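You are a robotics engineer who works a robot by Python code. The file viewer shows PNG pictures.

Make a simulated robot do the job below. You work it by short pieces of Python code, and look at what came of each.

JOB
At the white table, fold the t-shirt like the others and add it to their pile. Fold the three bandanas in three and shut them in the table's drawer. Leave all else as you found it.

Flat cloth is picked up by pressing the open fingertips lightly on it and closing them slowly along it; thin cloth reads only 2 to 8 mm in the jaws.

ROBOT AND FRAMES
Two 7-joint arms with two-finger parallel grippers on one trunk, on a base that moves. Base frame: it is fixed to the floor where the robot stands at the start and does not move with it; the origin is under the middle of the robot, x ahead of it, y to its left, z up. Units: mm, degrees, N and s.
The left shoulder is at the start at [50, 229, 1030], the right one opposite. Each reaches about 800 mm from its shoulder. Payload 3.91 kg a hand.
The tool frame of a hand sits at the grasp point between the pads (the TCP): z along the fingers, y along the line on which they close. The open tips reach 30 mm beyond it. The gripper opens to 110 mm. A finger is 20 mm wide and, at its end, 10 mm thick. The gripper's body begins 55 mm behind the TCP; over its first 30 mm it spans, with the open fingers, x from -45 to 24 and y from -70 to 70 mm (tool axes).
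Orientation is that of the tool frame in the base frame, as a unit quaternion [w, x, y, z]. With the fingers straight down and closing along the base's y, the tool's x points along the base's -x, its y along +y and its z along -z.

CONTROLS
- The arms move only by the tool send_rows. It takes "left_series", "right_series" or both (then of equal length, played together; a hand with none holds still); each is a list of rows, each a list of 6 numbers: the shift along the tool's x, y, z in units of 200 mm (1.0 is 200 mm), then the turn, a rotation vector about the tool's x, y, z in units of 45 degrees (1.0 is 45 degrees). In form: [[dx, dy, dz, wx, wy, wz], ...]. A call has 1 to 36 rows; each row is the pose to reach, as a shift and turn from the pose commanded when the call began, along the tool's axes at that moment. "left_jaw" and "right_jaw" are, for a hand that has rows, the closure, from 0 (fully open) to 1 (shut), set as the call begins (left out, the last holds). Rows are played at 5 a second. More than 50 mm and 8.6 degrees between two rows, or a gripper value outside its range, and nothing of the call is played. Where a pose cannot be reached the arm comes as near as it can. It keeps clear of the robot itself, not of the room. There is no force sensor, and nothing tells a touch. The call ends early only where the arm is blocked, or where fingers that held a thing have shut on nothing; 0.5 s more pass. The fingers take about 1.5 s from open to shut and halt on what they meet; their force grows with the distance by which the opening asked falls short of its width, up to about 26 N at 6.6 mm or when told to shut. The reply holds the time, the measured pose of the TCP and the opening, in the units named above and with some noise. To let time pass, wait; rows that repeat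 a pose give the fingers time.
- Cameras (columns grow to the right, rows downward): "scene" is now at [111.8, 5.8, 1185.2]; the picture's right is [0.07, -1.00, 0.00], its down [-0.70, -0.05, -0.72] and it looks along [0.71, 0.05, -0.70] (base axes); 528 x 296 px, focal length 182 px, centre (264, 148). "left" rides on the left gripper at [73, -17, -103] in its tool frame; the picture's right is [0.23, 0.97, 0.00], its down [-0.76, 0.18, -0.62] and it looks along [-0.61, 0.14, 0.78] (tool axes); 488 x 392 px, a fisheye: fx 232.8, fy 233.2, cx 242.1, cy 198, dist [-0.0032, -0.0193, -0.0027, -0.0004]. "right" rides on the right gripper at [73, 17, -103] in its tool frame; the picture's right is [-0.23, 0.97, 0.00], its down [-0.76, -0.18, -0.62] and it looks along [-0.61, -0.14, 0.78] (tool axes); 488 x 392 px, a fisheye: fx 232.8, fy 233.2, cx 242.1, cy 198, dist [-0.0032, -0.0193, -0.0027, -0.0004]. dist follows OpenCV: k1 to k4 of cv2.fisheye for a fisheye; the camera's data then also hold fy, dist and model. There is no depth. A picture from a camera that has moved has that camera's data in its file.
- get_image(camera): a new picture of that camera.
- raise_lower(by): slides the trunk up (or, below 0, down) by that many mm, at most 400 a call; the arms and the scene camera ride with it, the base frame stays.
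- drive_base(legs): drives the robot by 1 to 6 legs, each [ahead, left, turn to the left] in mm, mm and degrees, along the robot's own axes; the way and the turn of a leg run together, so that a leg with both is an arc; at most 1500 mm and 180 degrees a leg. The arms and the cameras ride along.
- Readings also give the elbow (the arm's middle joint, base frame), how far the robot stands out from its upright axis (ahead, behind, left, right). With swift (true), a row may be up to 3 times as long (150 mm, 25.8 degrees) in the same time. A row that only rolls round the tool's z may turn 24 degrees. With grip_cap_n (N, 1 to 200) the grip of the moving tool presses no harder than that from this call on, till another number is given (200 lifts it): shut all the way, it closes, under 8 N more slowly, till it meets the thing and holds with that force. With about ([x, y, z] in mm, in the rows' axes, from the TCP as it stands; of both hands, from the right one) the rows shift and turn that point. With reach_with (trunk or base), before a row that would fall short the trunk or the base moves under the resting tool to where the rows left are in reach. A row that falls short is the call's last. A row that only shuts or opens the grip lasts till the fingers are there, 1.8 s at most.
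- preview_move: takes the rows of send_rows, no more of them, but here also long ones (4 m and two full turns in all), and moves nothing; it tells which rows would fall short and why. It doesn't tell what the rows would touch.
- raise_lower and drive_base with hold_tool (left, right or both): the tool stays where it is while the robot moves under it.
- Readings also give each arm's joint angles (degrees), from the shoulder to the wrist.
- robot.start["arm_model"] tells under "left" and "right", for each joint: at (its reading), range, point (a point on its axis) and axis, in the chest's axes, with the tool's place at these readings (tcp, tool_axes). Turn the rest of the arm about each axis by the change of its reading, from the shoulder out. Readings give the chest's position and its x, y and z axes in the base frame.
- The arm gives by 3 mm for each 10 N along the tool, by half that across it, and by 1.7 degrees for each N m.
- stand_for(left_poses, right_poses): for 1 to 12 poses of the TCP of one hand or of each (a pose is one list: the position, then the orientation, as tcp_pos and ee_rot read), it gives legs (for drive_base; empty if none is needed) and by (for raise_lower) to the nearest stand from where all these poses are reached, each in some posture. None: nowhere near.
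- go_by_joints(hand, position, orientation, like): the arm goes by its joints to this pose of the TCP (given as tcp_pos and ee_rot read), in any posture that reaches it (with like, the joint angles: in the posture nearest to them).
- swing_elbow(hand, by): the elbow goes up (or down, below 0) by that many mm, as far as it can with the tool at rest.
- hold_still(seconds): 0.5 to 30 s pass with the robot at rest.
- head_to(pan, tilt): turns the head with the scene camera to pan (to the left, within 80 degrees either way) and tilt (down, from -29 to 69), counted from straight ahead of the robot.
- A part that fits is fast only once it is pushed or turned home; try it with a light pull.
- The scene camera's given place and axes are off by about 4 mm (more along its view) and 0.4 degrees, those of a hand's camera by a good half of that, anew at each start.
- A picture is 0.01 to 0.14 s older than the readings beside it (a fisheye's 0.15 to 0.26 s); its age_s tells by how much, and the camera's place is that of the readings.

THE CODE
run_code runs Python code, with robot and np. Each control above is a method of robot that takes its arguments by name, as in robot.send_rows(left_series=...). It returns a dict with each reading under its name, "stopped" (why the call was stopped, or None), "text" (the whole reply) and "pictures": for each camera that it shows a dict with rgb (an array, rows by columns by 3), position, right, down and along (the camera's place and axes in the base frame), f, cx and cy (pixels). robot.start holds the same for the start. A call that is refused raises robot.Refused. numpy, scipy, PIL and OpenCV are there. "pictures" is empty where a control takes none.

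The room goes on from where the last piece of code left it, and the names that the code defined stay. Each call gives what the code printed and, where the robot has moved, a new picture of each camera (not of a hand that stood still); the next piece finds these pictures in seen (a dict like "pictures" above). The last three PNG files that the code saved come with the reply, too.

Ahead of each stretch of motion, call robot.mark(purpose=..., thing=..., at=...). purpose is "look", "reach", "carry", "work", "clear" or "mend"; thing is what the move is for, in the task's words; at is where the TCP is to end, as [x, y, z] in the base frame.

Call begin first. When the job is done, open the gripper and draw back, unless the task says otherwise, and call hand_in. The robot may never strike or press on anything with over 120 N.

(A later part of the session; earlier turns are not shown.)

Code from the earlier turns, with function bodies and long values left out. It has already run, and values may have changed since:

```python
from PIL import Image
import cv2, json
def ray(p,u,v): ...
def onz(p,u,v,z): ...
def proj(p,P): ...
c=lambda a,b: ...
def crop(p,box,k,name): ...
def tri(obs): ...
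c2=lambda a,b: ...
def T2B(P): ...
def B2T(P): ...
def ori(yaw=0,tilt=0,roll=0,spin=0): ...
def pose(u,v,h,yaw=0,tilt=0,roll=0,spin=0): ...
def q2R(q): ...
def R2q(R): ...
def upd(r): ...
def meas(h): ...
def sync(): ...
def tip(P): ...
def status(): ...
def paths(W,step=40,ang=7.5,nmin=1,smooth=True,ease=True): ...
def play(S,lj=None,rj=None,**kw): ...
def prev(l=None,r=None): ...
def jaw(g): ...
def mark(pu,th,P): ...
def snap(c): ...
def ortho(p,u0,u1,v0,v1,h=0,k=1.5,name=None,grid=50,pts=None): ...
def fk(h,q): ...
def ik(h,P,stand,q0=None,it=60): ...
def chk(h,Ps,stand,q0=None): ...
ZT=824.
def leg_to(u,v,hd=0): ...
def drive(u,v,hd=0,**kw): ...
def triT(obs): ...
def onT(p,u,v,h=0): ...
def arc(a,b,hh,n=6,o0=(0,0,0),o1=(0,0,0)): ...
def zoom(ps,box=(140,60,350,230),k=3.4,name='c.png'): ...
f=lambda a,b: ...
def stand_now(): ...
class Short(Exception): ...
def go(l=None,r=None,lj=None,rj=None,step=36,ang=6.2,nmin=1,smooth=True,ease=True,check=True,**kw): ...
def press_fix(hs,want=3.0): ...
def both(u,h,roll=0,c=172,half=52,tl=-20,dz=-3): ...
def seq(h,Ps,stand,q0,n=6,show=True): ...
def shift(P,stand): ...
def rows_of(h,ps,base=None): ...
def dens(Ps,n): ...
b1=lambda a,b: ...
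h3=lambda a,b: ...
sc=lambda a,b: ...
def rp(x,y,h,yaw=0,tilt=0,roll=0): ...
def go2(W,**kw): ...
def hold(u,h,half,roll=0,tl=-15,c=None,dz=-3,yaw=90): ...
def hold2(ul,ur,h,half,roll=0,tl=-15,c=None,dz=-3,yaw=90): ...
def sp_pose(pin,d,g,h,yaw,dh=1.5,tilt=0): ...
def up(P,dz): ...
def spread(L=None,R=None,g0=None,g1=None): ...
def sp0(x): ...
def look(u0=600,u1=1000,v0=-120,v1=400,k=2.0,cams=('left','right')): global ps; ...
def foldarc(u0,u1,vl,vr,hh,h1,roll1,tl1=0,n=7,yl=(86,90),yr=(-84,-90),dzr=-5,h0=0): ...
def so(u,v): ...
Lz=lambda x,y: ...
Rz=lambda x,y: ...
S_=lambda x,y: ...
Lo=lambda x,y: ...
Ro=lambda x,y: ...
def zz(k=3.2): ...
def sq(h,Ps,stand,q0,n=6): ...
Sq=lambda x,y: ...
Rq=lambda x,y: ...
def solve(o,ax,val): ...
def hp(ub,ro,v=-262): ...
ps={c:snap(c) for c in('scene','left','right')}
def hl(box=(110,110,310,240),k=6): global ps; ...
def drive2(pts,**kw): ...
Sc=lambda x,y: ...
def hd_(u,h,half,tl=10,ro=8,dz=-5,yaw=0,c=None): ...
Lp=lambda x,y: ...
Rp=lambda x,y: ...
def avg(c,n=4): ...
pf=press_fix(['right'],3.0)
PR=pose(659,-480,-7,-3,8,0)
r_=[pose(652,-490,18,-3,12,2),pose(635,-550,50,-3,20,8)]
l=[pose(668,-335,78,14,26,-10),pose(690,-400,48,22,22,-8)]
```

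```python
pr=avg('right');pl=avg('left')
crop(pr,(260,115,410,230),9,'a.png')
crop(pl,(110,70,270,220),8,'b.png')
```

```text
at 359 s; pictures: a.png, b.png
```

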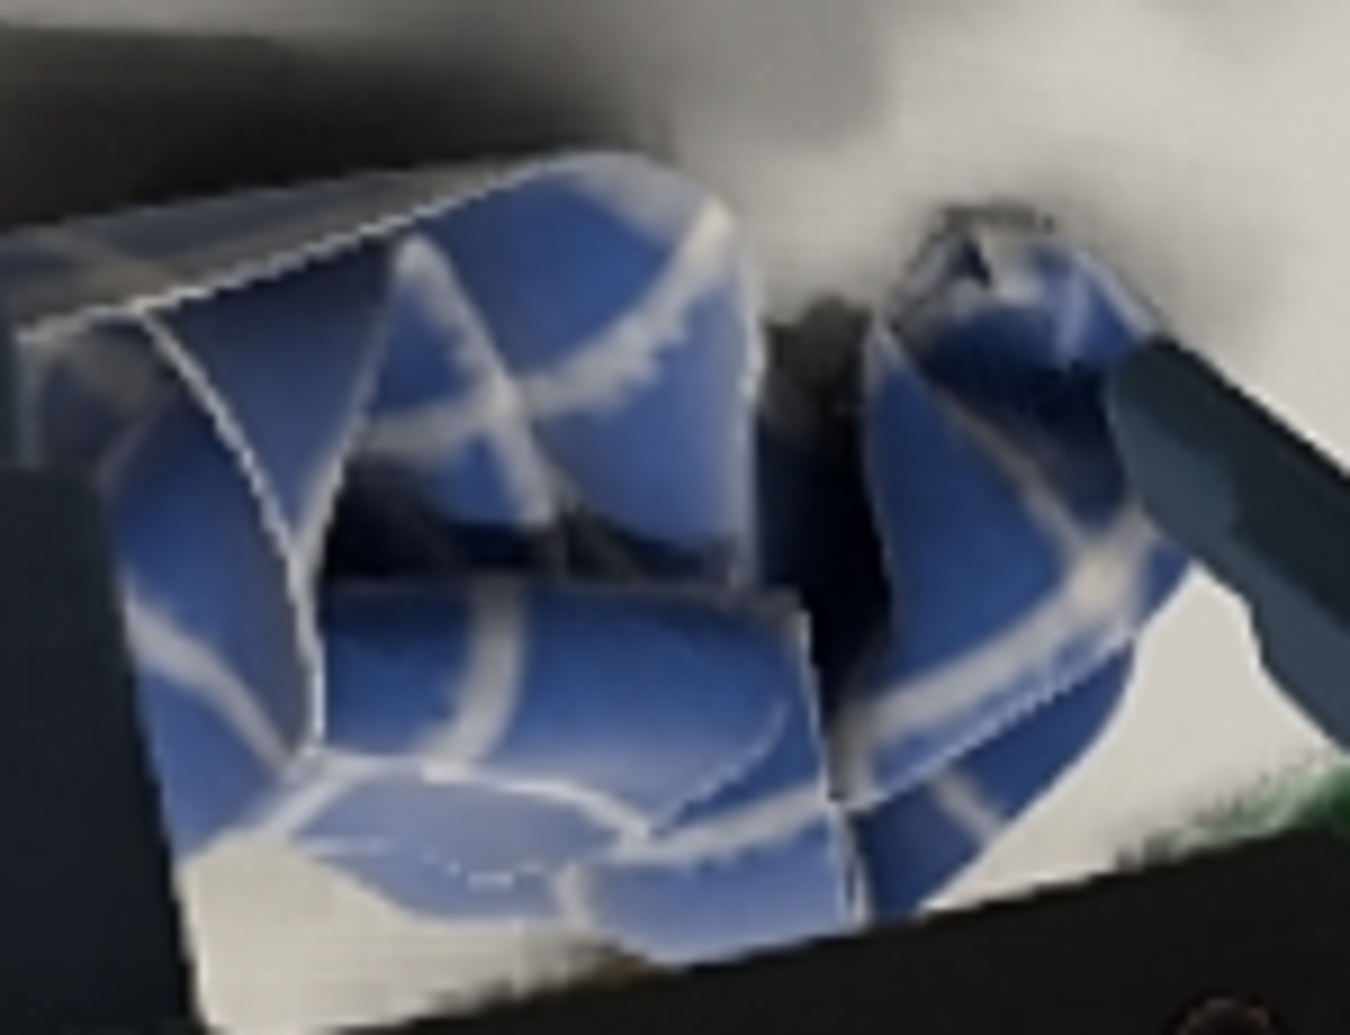

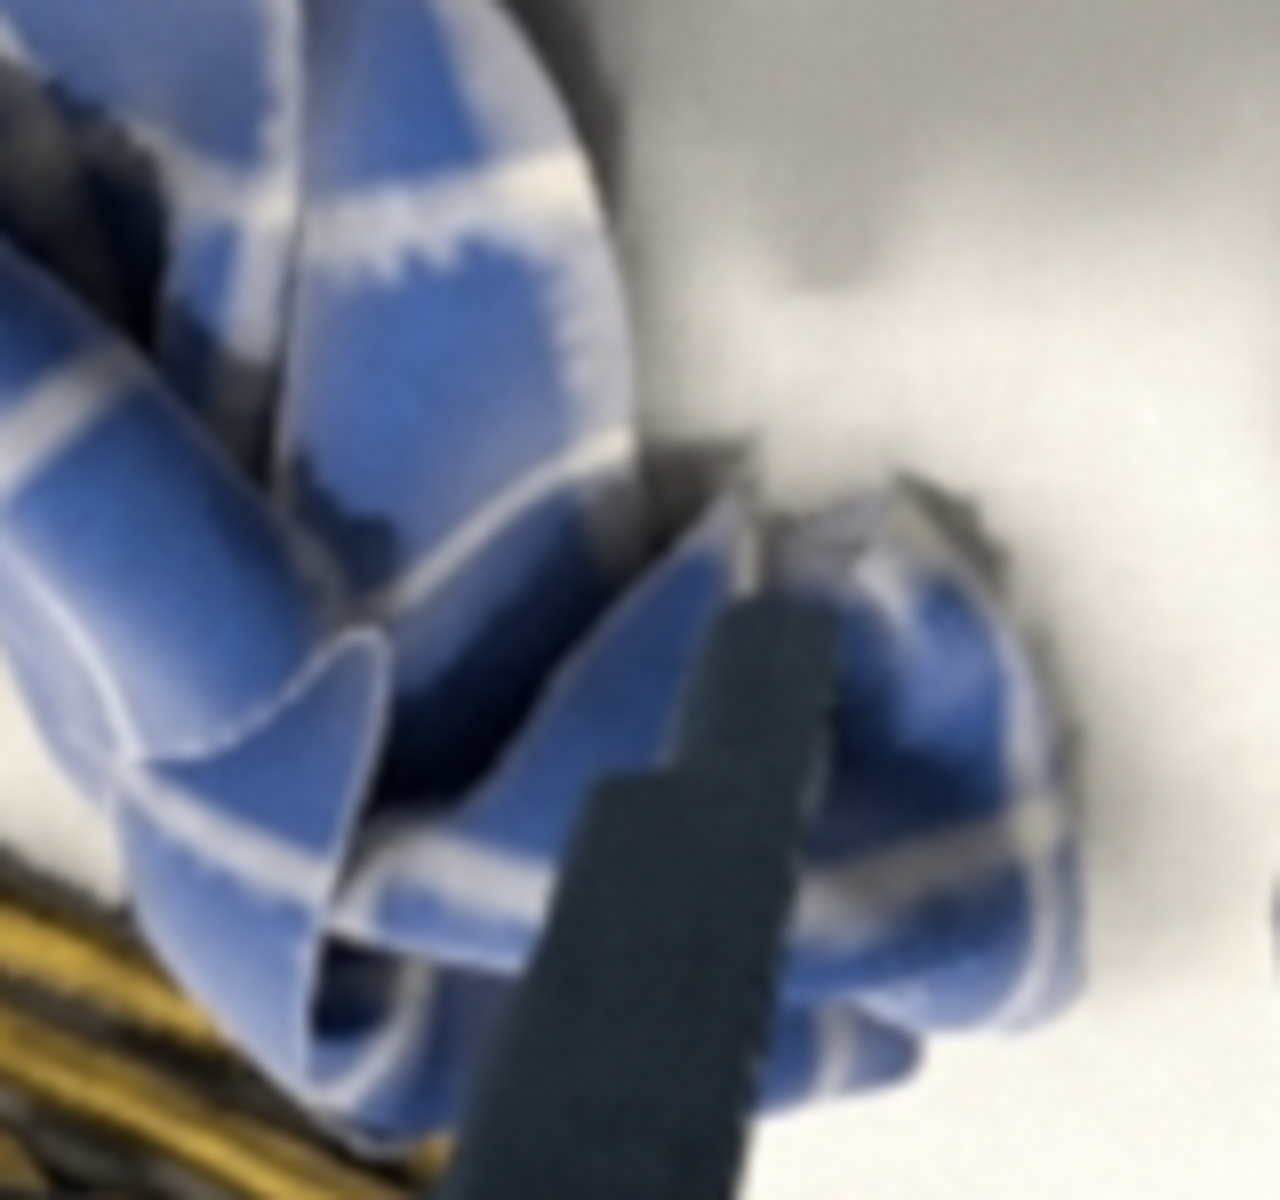

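```python
Lc=lambda x,y:(pl,110+(x+.5)/8-.5,70+(y+.5)/8-.5);Rc=lambda x,y:(pr,260+(x+.5)/9-.5,115+(y+.5)/9-.5)
for n,a,b in[('B',(372,628),(805,610)),('B7',(133,765),(650,832)),('B1',(328,912),(828,800)),('e6',(0,510),(432,772)),('w2',(578,170),(715,205)),('w3',(630,440),(755,345)),('x',(440,835),(870,725))]:
    print(n,triT([Lc(*a),Rc(*b)]))
```

```text
B (array([ 723.8, -452.5,   44.5]), [2.7, 2.7])
B7 (array([ 756.6, -470.8,   50.5]), [3.3, 3.3])
B1 (array([ 761.4, -444.9,   52.7]), [3.7, 3.7])
e6 (array([ 745.8, -496.4,   37.9]), [2.5, 2.5])
w2 (array([ 687.5, -455.3,   15.4]), [4.1, 4.1])
w3 (array([ 727.3, -439. ,    4.8]), [3.5, 3.5])
x (array([ 752.7, -437.9,   45.9]), [1.3, 1.3])
at 359 s; pictures: none, as the robot has not moved
```

```python
PB=pose(736,-454,38,-5,34,-10)
pre=(PB[0]-28*PB[1][:,2],PB[1])
mark('reach','blue bandana: second corner',PB)
r=go(l=[pose(704,-425,62,8,28,-9),pre],lj=jaw(34),step=20)
status();pl2=avg('left');pr2=avg('right')
im=cv2.resize(pl2['rgb'][70:230,160:340],None,fx=7,fy=7,interpolation=cv2.INTER_CUBIC)
q=proj(pl2,T2B([723.8,-452.5,ZT+44.5]));cv2.circle(im,(int((q[0]-160+.5)*7),int((q[1]-70+.5)*7)),8,(255,0,0),2)
Image.fromarray(im).save('a.png');crop(pr2,(260,115,410,230),7,'b.png')
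```

```text
left tip [ 721.5 -447.    60.7] cmd [ 721.1 -447.8   60.9] dang 0.1 gap 34.0 q [76, 10, -96, 65, -127, 52, -114] elb [ 449. -151.  313.]
right tip [ 634.8 -548.6   50.8] cmd [ 635. -550.   50.] dang 0.2 gap 1.2 q [77, 34, -96, 88, -114, 59, -121] elb [ 365. -793.  328.]
base [  80. -387.] hd -4.1 chest z 1215.4 t 360.9 stopped None
at 361 s; pictures: scene, left, a.png, b.png
```

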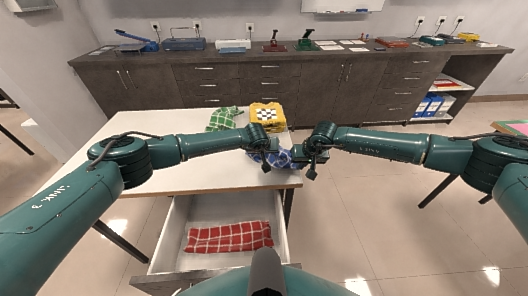

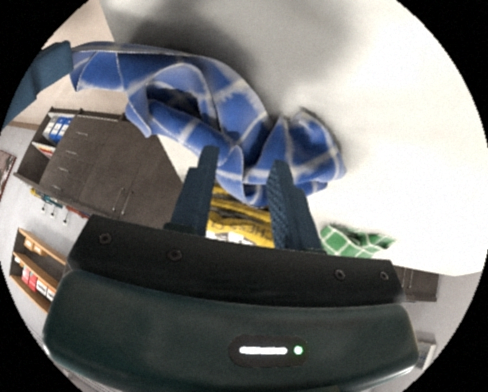

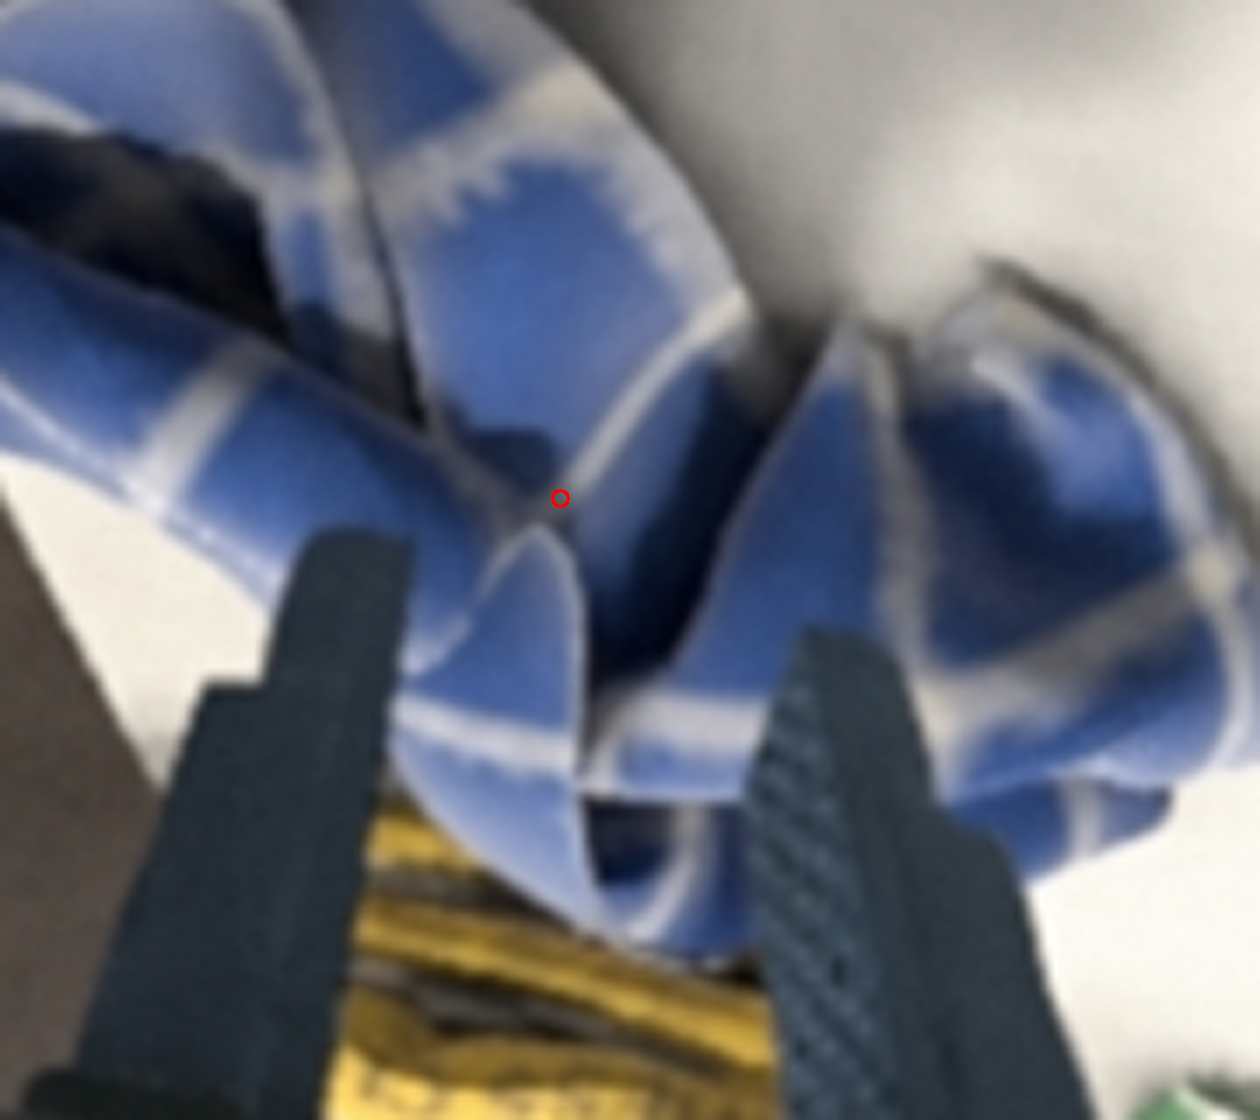

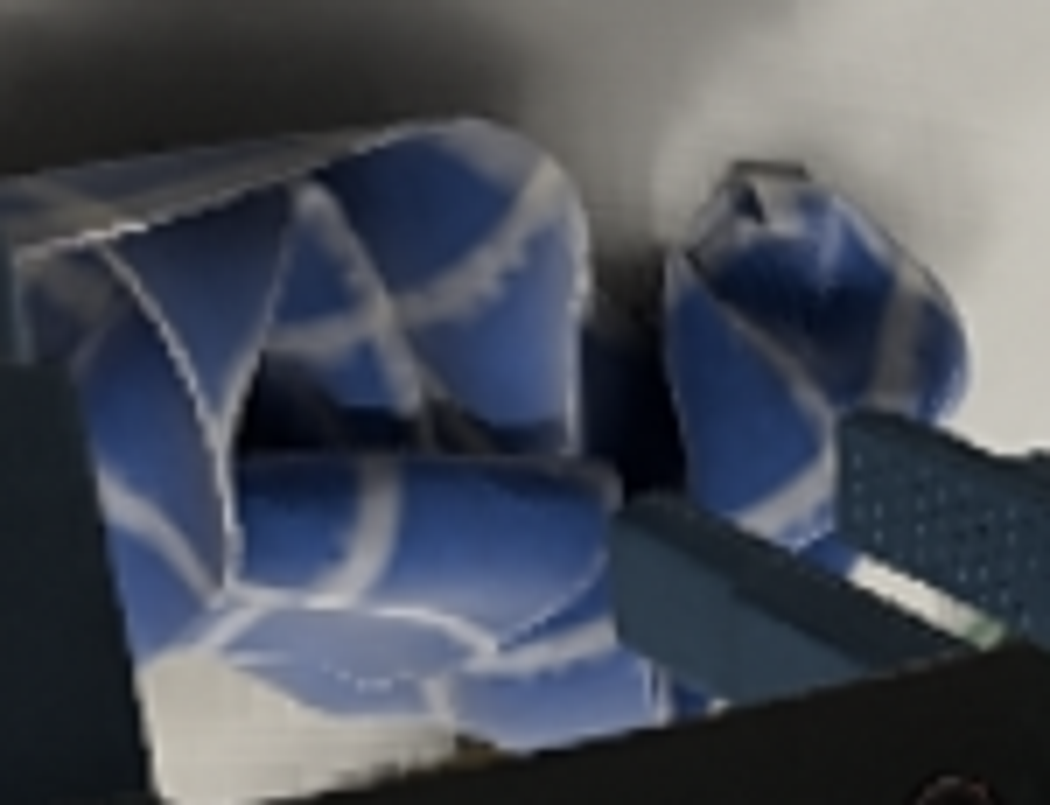

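```python
L2=lambda x,y:(pl2,160+(x+.5)/7-.5,70+(y+.5)/7-.5)
for n,a,b,c in[('B',(372,628),(805,610),(538,523)),('B7',(133,765),(650,832),(398,680)),('B1',(328,912),(828,800),(578,765)),('e6',(0,510),(432,772),(150,505)),('B2',(310,1090),(852,925),(605,925))]:
    print(n,triT([Lc(*a),L2(*c)]),triT([Rc(*b),L2(*c)]))
crop(pl2,(60,20,360,230),4,'a.png')
```

```text
B (array([ 717.3, -452.5,   52. ]), [0.2, 0.2]) (array([ 721.3, -453.3,   46.1]), [2.8, 2.8])
B7 (array([ 775.6, -474.2,   44.3]), [0.1, 0.1]) (array([ 757.5, -470.1,   49.5]), [2.7, 2.7])
B1 (array([ 750.9, -445.5,   61. ]), [0.9, 0.9]) (array([ 755.9, -446.7,   54.5]), [3.2, 3.2])
e6 (array([ 703.1, -482.4,   67.4]), [0.4, 0.4]) (array([ 735.3, -498.6,   44.8]), [3.8, 3.8])
B2 (array([ 774. , -439.4,   70.2]), [0.7, 0.7]) (array([ 781.4, -440.6,   63. ]), [4.0, 4.0])
at 361 s; pictures: a.png
```

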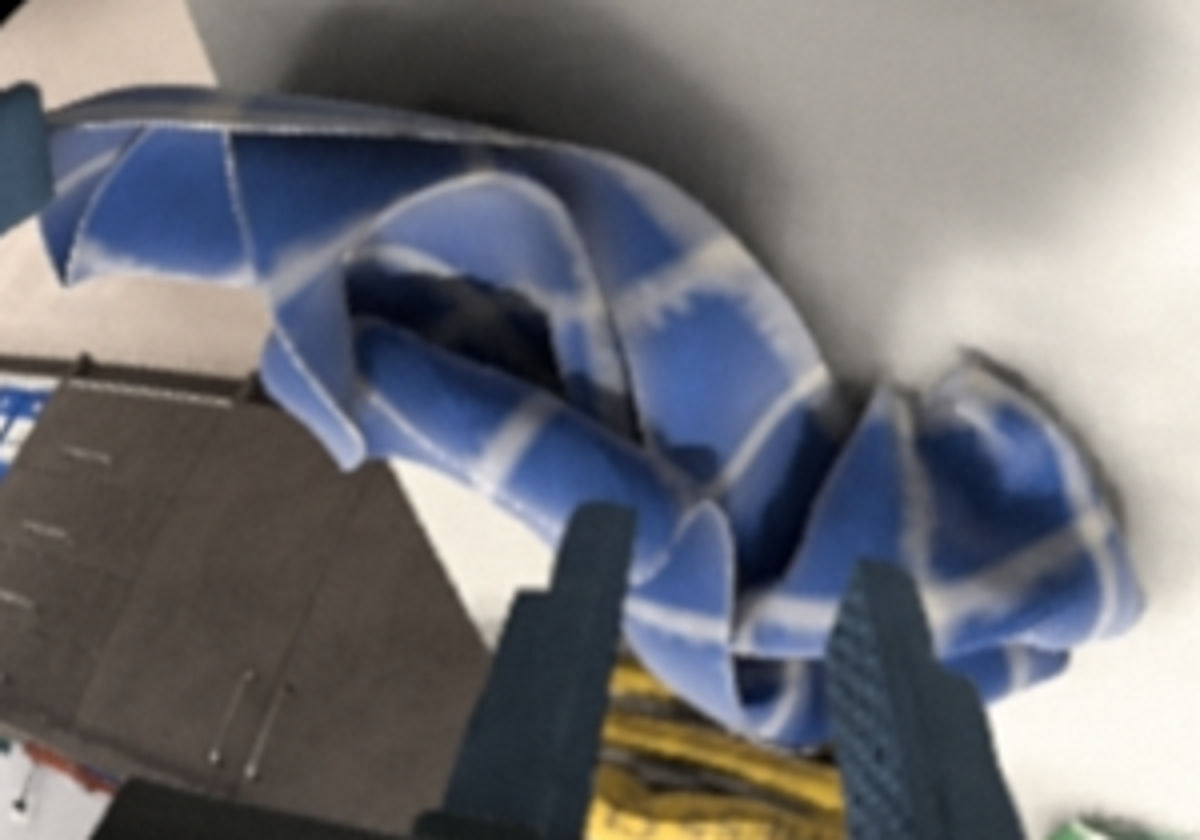

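```python
PB=pose(733,-454,41,-5,34,-10)
r=go(l=[PB],lj=jaw(28),step=9)
pl3=snap('left')
r=play({'left':[PB]*2},1,None,grip_cap_n=22)
status();hl((190,110,330,210),8)
zoom([pl3,ps['left']],(160,70,340,230),4,'a.png')
```

```text
left tip [ 733.2 -453.    41.2] cmd [ 733. -454.   41.] dang 0.2 gap 0.0 q [74, 6, -96, 58, -126, 48, -117] elb [ 446. -170.  303.]
right tip [ 634.7 -548.6   50.8] cmd [ 635. -550.   50.] dang 0.2 gap 1.2 q [77, 34, -96, 88, -114, 59, -121] elb [ 365. -793.  328.]
base [  80. -387.] hd -4.1 chest z 1215.4 t 363.3 stopped None
at 363 s; pictures: scene, left, b.png, c.png, a.png
```

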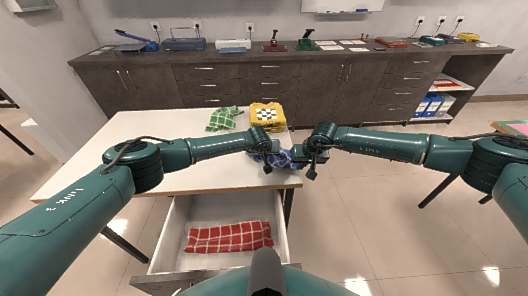

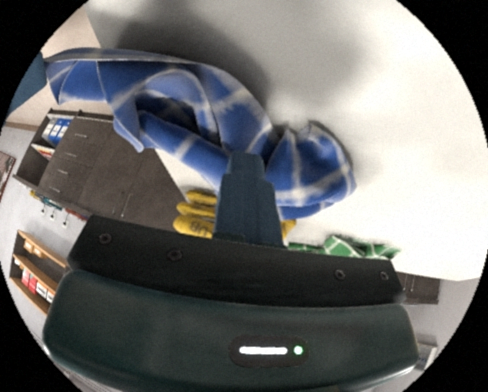

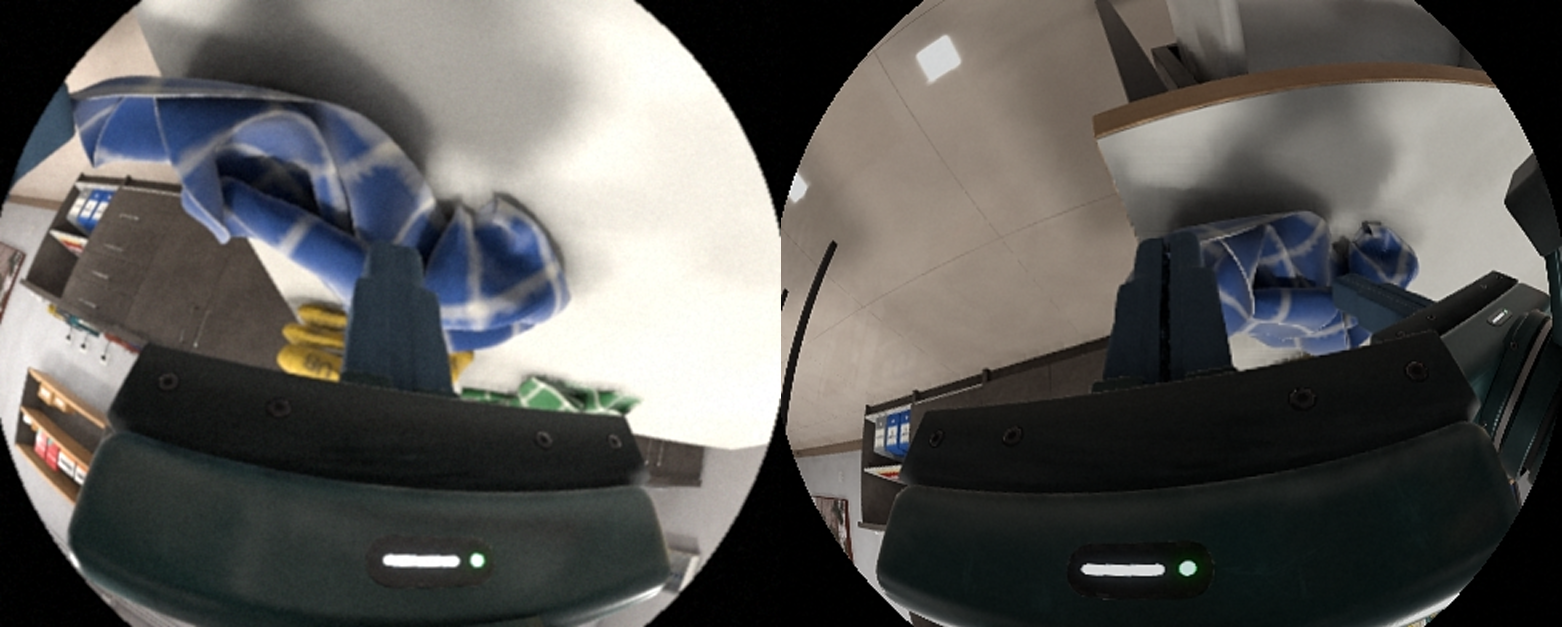

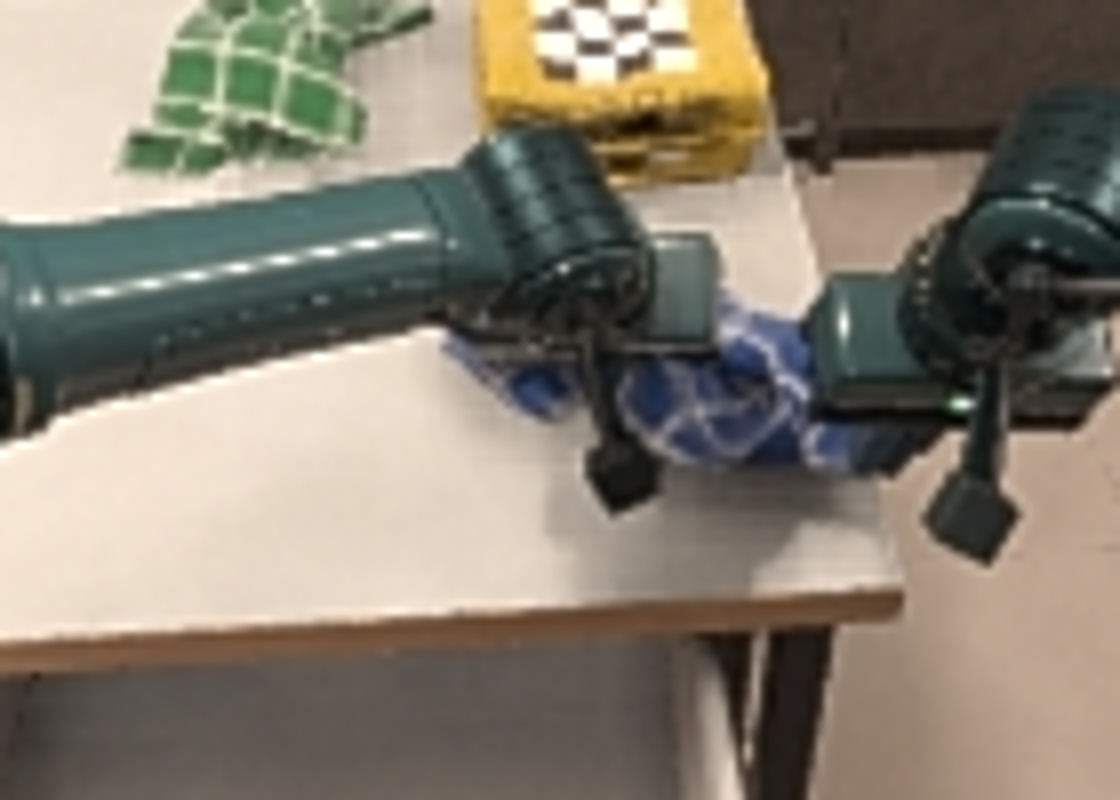

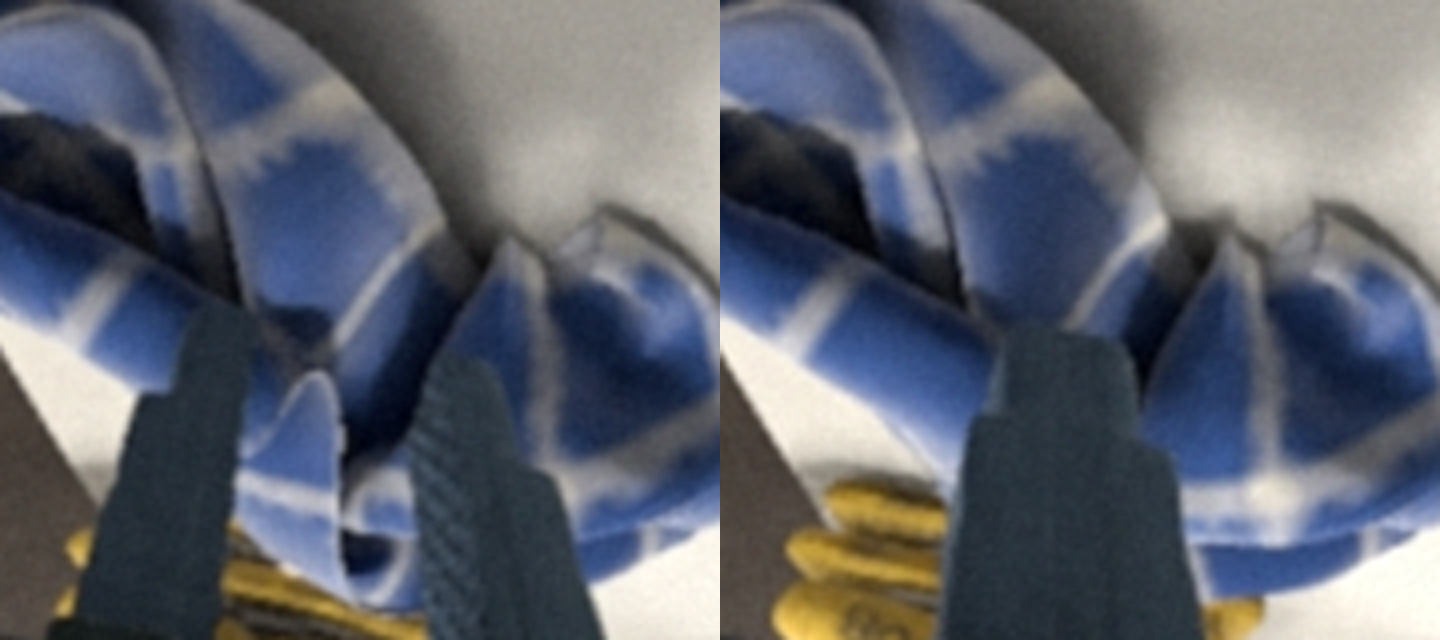

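```python
L3=lambda x,y:(pl3,160+(x+.5)/4-.5,70+(y+.5)/4-.5)
print(triT([L3(317,372),L2(538,523)]),triT([L3(317,372),Lc(372,628)]),triT([L3(317,372),Rc(805,610)]))
print('B1',triT([L3(337,512),L2(578,765)]),triT([L3(337,512),Lc(328,912)]),triT([L3(337,512),Rc(828,800)]))
print(pl3['age_s'],pl2['age_s'],pl['age_s'])
pr3=avg('right');im=cv2.resize(pr3['rgb'][115:230,260:410],None,fx=9,fy=9,interpolation=cv2.INTER_CUBIC)
m=meas('left')
for sx in(-10,10):
    q=proj(pr3,m[0]+m[1]@[sx,-10,30]);cv2.circle(im,(int((q[0]-260+.5)*9),int((q[1]-115+.5)*9)),8,(255,0,0),2)
Image.fromarray(im).save('a.png')
```

```text
(array([ 718.3, -452.2,   51. ]), [0.6, 0.6]) (array([ 724.4, -452.7,   47.5]), [0.2, 0.2]) (array([ 722.1, -452.5,   45.6]), [2.8, 2.8])
B1 (array([ 759.7, -446.7,   56.3]), [0.3, 0.3]) (array([ 765. , -446.1,   54.7]), [0.7, 0.7]) (array([ 754.7, -446.6,   54.8]), [3.0, 3.0])
0.186 0.172 0.182
at 363 s; pictures: a.png
```

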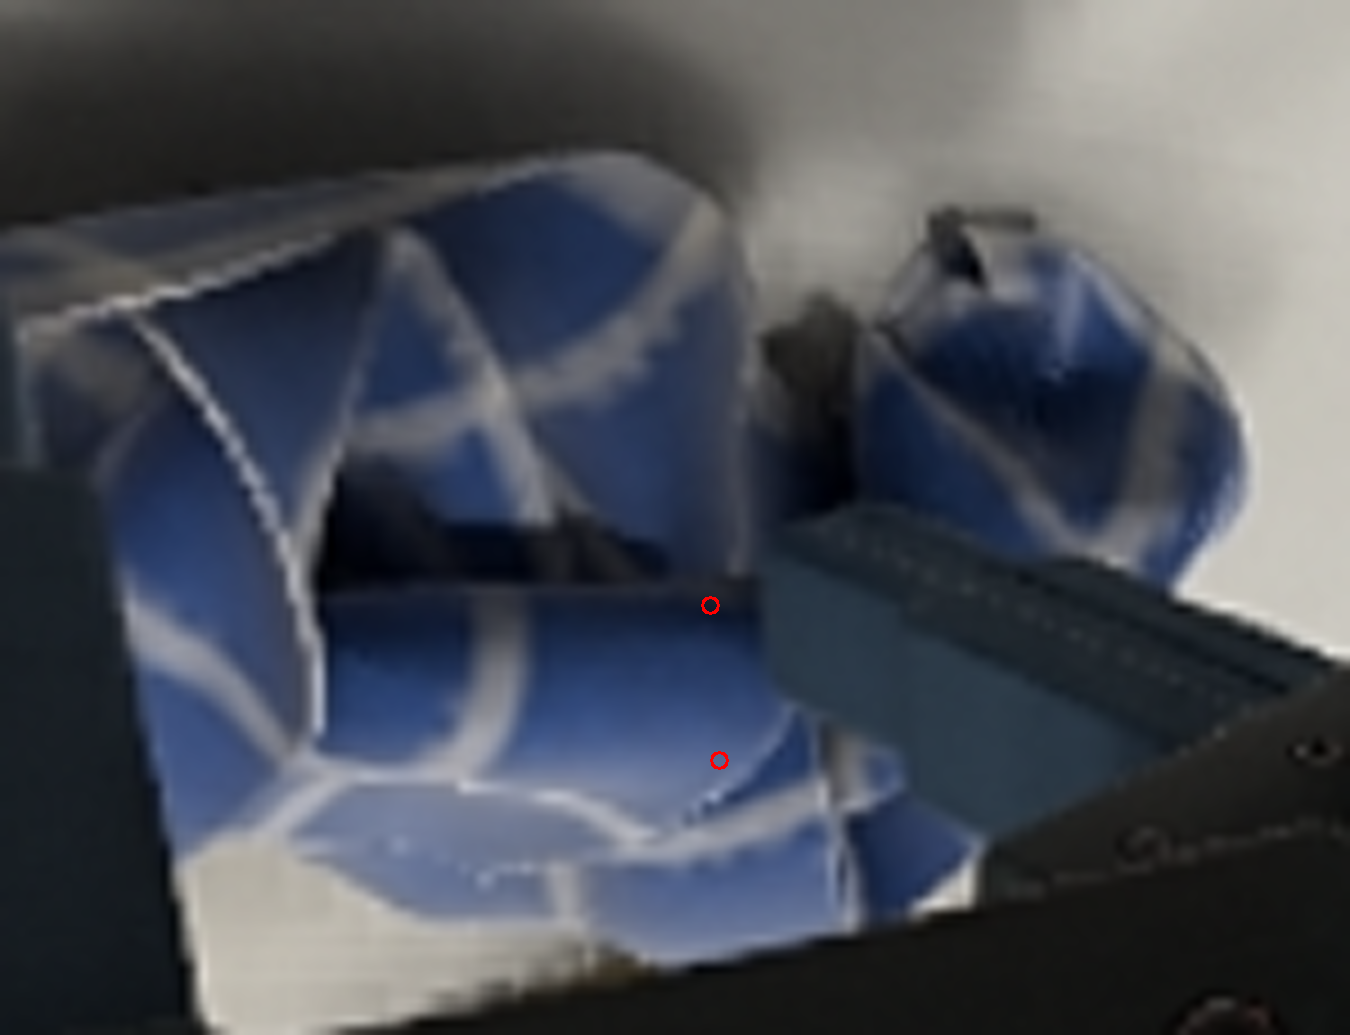

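```python
for sx in(-10,10):
    for sy in(-10,-7,0,10):
        q=proj(pr3,m[0]+m[1]@[sx,sy,30]);print(sx,sy,((q-[260,115]+.5)*9).round(),end=' | ')
print()
for d in[(0,0),(-52,60),(-30,60),(-30,30)]:
    print(d,triT([L3(317,372),Rc(805+d[0],610+d[1])]),triT([Lc(372,628),Rc(805+d[0],610+d[1])]),'B1',triT([L3(337,512),Rc(828+d[0],800+d[1])]))
# left fingertips in the left camera
for sx in(-10,10):
    for sy in(-10,10):
        q=proj(ps['left'],m[0]+m[1]@[sx,sy,30]);print(sx,sy,((q-[160,70]+.5)*4+[720,0]).round())
```

```text
-10 -10 [719. 761.] | -10 -7 [738. 753.] | -10 0 [782. 735.] | -10 10 [843. 710.] | 10 -10 [710. 606.] | 10 -7 [730. 598.] | 10 0 [775. 582.] | 10 10 [837. 559.] | 
(0, 0) (array([ 722.1, -452.5,   45.6]), [2.8, 2.8]) (array([ 723.8, -452.5,   44.5]), [2.7, 2.7]) B1 (array([ 754.7, -446.6,   54.8]), [3.0, 3.0])
(-52, 60) (array([ 738.7, -454.7,   39.6]), [0.6, 0.6]) (array([ 738.8, -454.2,   38.3]), [0.6, 0.6]) B1 (array([ 777.9, -447.9,   48.7]), [1.2, 1.2])
(-30, 60) (array([ 734. , -454. ,   42.5]), [0.1, 0.1]) (array([ 733.6, -453.8,   41.9]), [0.6, 0.6]) B1 (array([ 771.7, -447.4,   51.5]), [0.5, 0.5])
(-30, 30) (array([ 731. , -453.7,   42.2]), [1.8, 1.8]) (array([ 732.3, -453.4,   40.7]), [1.1, 1.1]) B1 (array([ 767. , -447.3,   51.3]), [2.3, 2.3])
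-10 -10 [975. 403.]
-10 10 [1091.  425.]
10 -10 [998. 297.]
10 10 [1122.  323.]
at 363 s; pictures: none, as the robot has not moved
```

```python
mark('mend','blue bandana: second corner',pose(752,-455,36))
r=play({'left':[pose(731,-454,43,-5,34,-10)]},jaw(23),None,grip_cap_n=200)
PB=pose(752,-455,36,-5,34,-10)
r=go(l=[PB],step=8)
pl3=snap('left');pr3=snap('right')
r=play({'left':[PB]*2},1,None,grip_cap_n=22)
status();hl((190,110,330,210),8)
zoom([pl3,ps['left']],(160,70,340,230),4,'a.png');zoom([pr3,ps['right']],(260,115,410,230),5,'b.png')
```

```text
left tip [ 751.9 -454.    36.3] cmd [ 752. -455.   36.] dang 0.2 gap 1.6 q [73, 3, -96, 49, -123, 46, -123] elb [ 444. -188.  300.]
right tip [ 634.8 -548.6   50.8] cmd [ 635. -550.   50.] dang 0.2 gap 1.2 q [77, 34, -96, 88, -114, 59, -121] elb [ 365. -793.  328.]
base [  80. -387.] hd -4.1 chest z 1215.4 t 366.5 stopped None
at 367 s; pictures: scene, left, c.png, a.png, b.png
```

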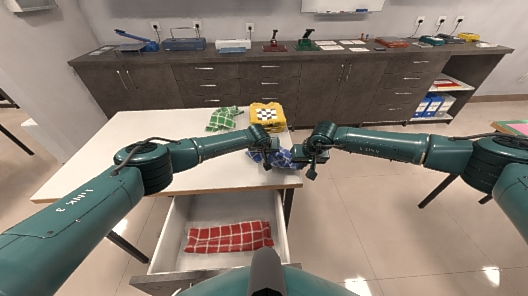

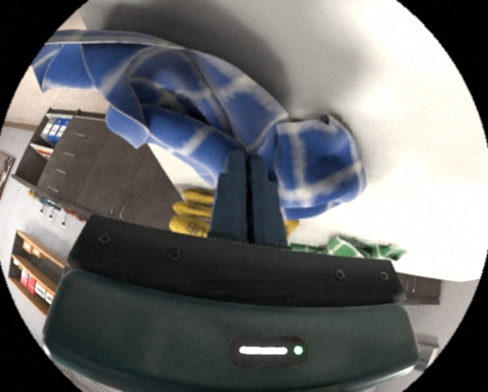

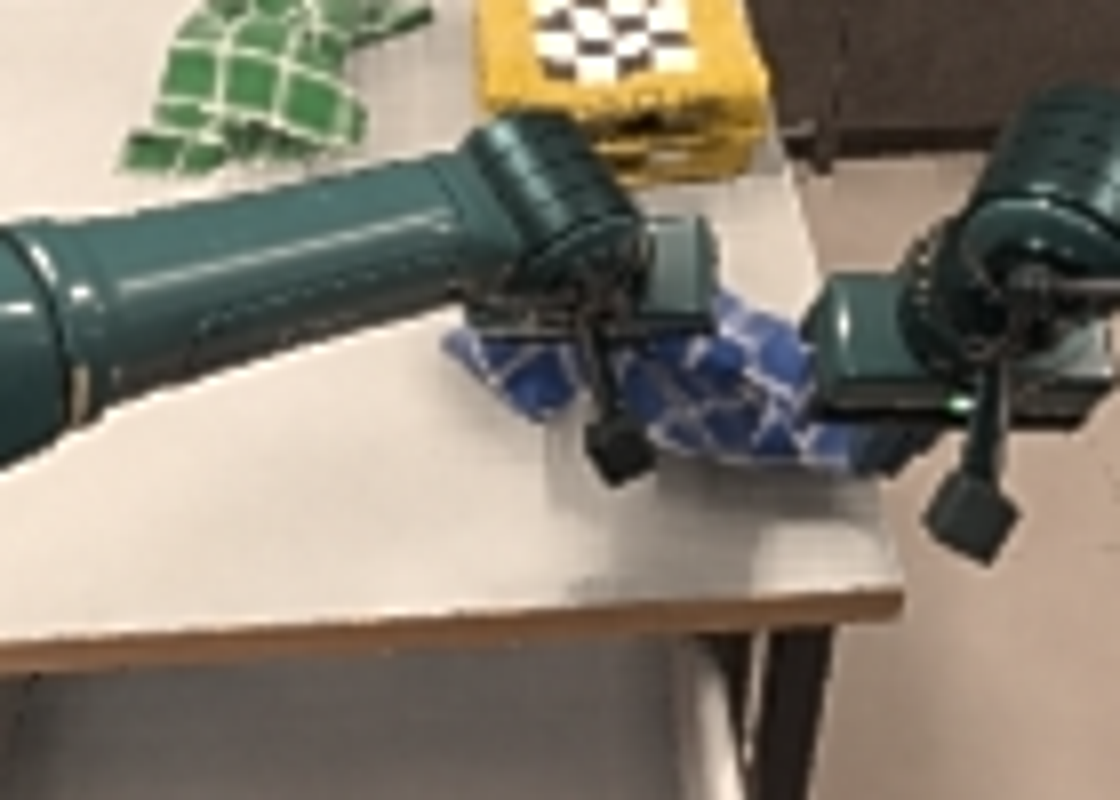

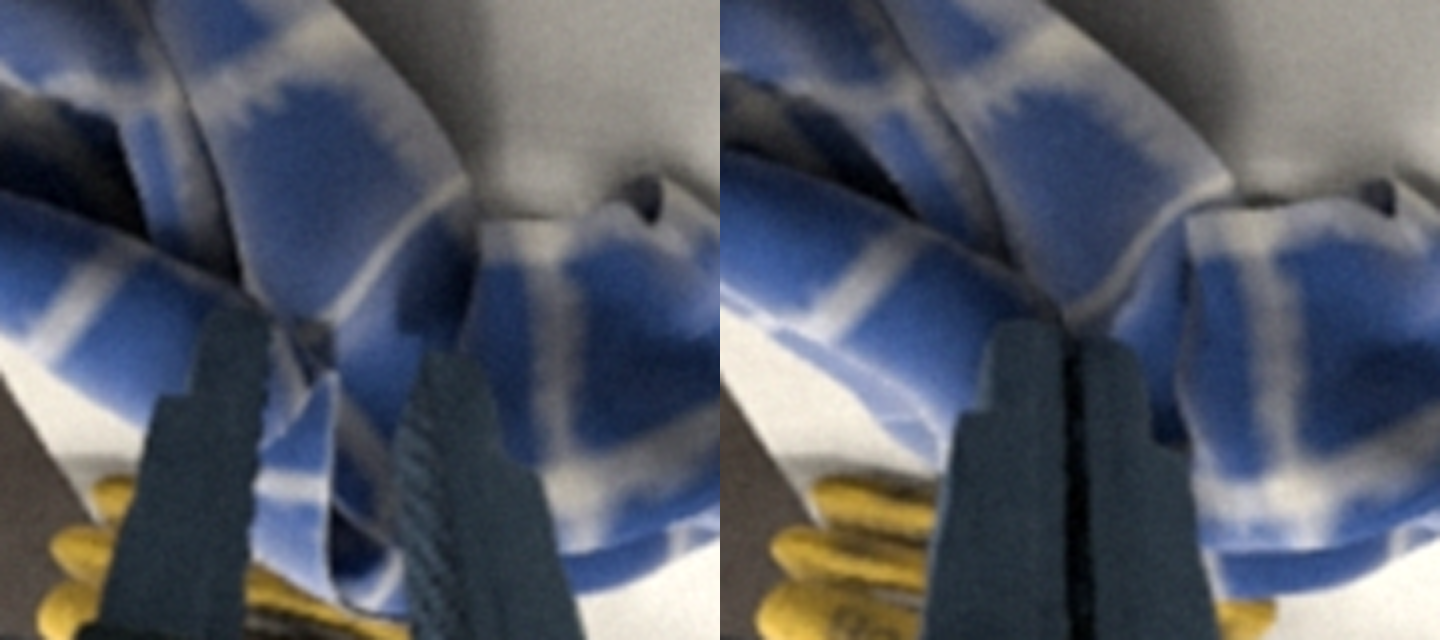

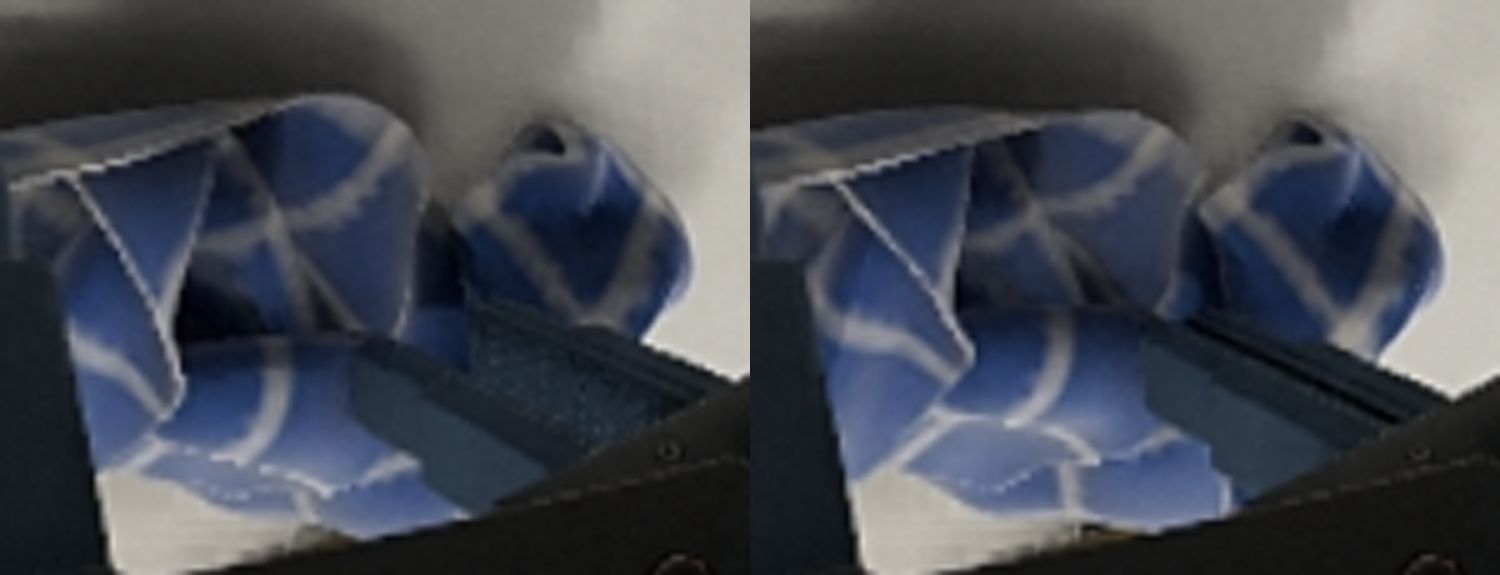

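```python
l=[pose(735,-440,85,-5,34,-8),pose(680,-380,190,-4,33,-4),rp(520,105,300,0,32,0),rp(480,135,372,0,32,0)]
r_=[pose(640,-560,95,-3,22,6),pose(640,-585,190,-4,26,4),rp(520,-135,295,0,30,0),rp(480,-135,367,0,32,0)]
mark('work','blue bandana: spread it out',l[-1])
r=go(l=l,r=r_,step=[20,30,32,28])
status();hl((150,30,380,260),4)
```

```text
left tip [ 567.7 -284.2  372.5] cmd [ 568.7 -286.2  372. ] dang 0.3 gap 1.6 q [110, 41, -80, 114, -98, 96, -108] elb [393.   9. 477.]
right tip [ 549.5 -554.5  367.8] cmd [ 549.4 -555.6  367. ] dang 0.4 gap 1.1 q [110, 40, -81, 114, -98, 95, -107] elb [ 335. -820.  479.]
base [  80. -387.] hd -4.1 chest z 1214.9 t 370.0 stopped None
at 372 s; pictures: scene, right, left, b.png, c.png
```

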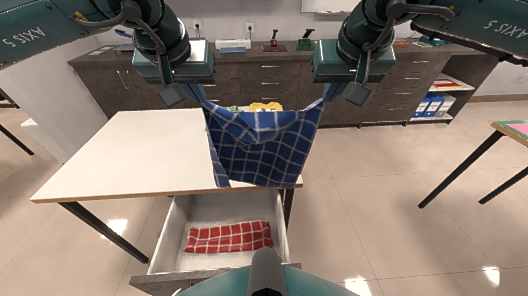

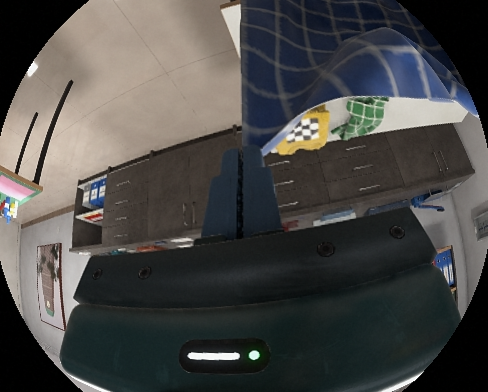

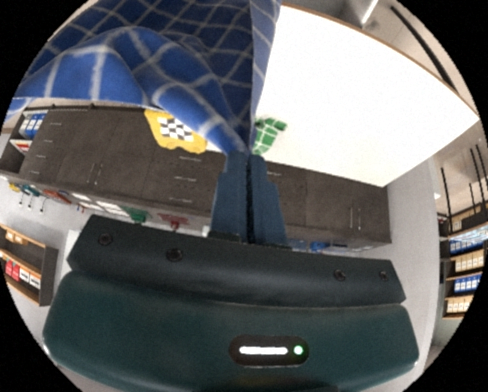

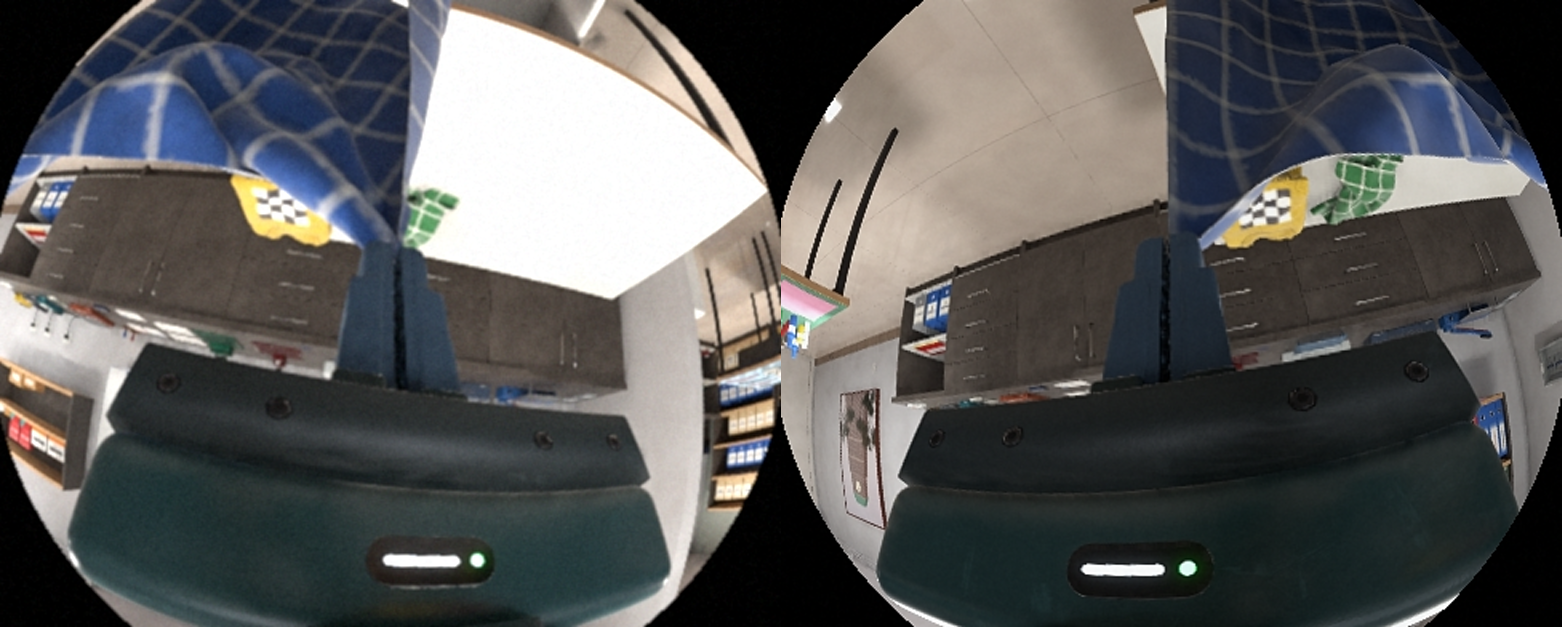

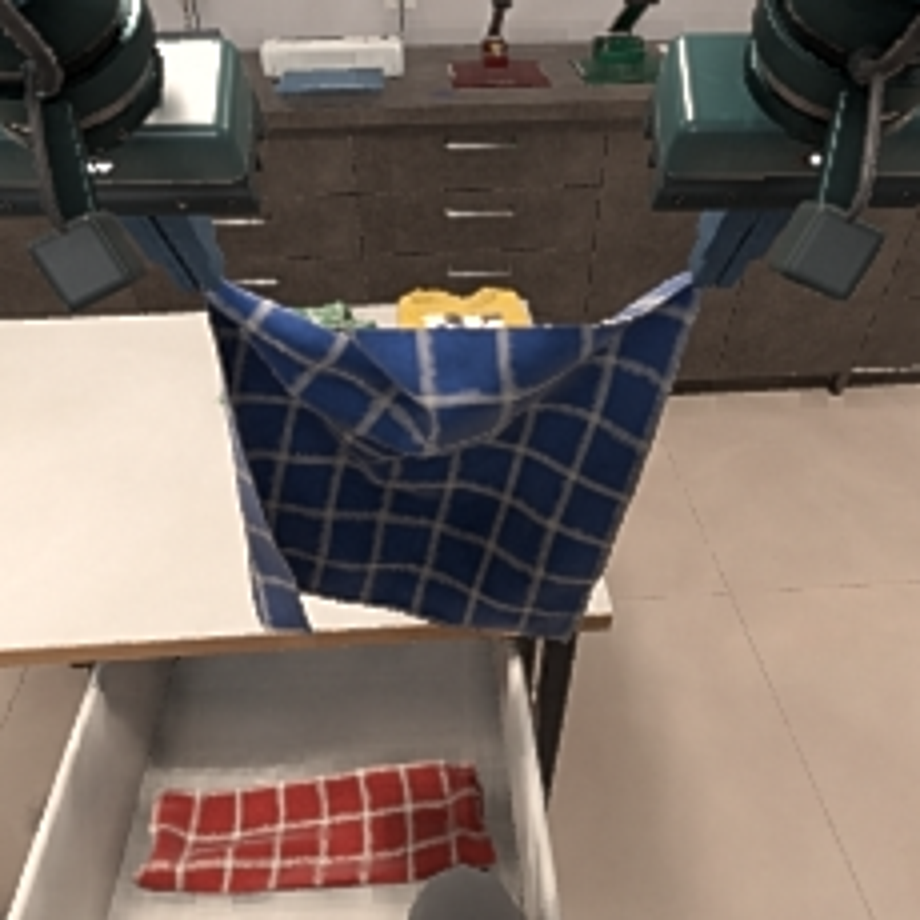

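```python
l=[rp(470,154,372,0,32,-4)];r_=[rp(470,-154,367,0,32,4)]
r=go(l=l,r=r_,step=8)
status();hl((150,30,380,260),4)
```

```text
left tip [ 559.6 -265.6  371.8] cmd [ 560.1 -266.6  372. ] dang 0.2 gap 1.6 q [108, 47, -77, 118, -96, 93, -110] elb [376.  36. 466.]
right tip [ 537.9 -571.9  367.7] cmd [ 538.1 -573.8  367. ] dang 0.4 gap 1.1 q [109, 47, -79, 118, -96, 92, -110] elb [ 314. -845.  468.]
base [  80. -387.] hd -4.1 chest z 1214.9 t 373.1 stopped None
at 375 s; pictures: scene, right, left, b.png, c.png
```

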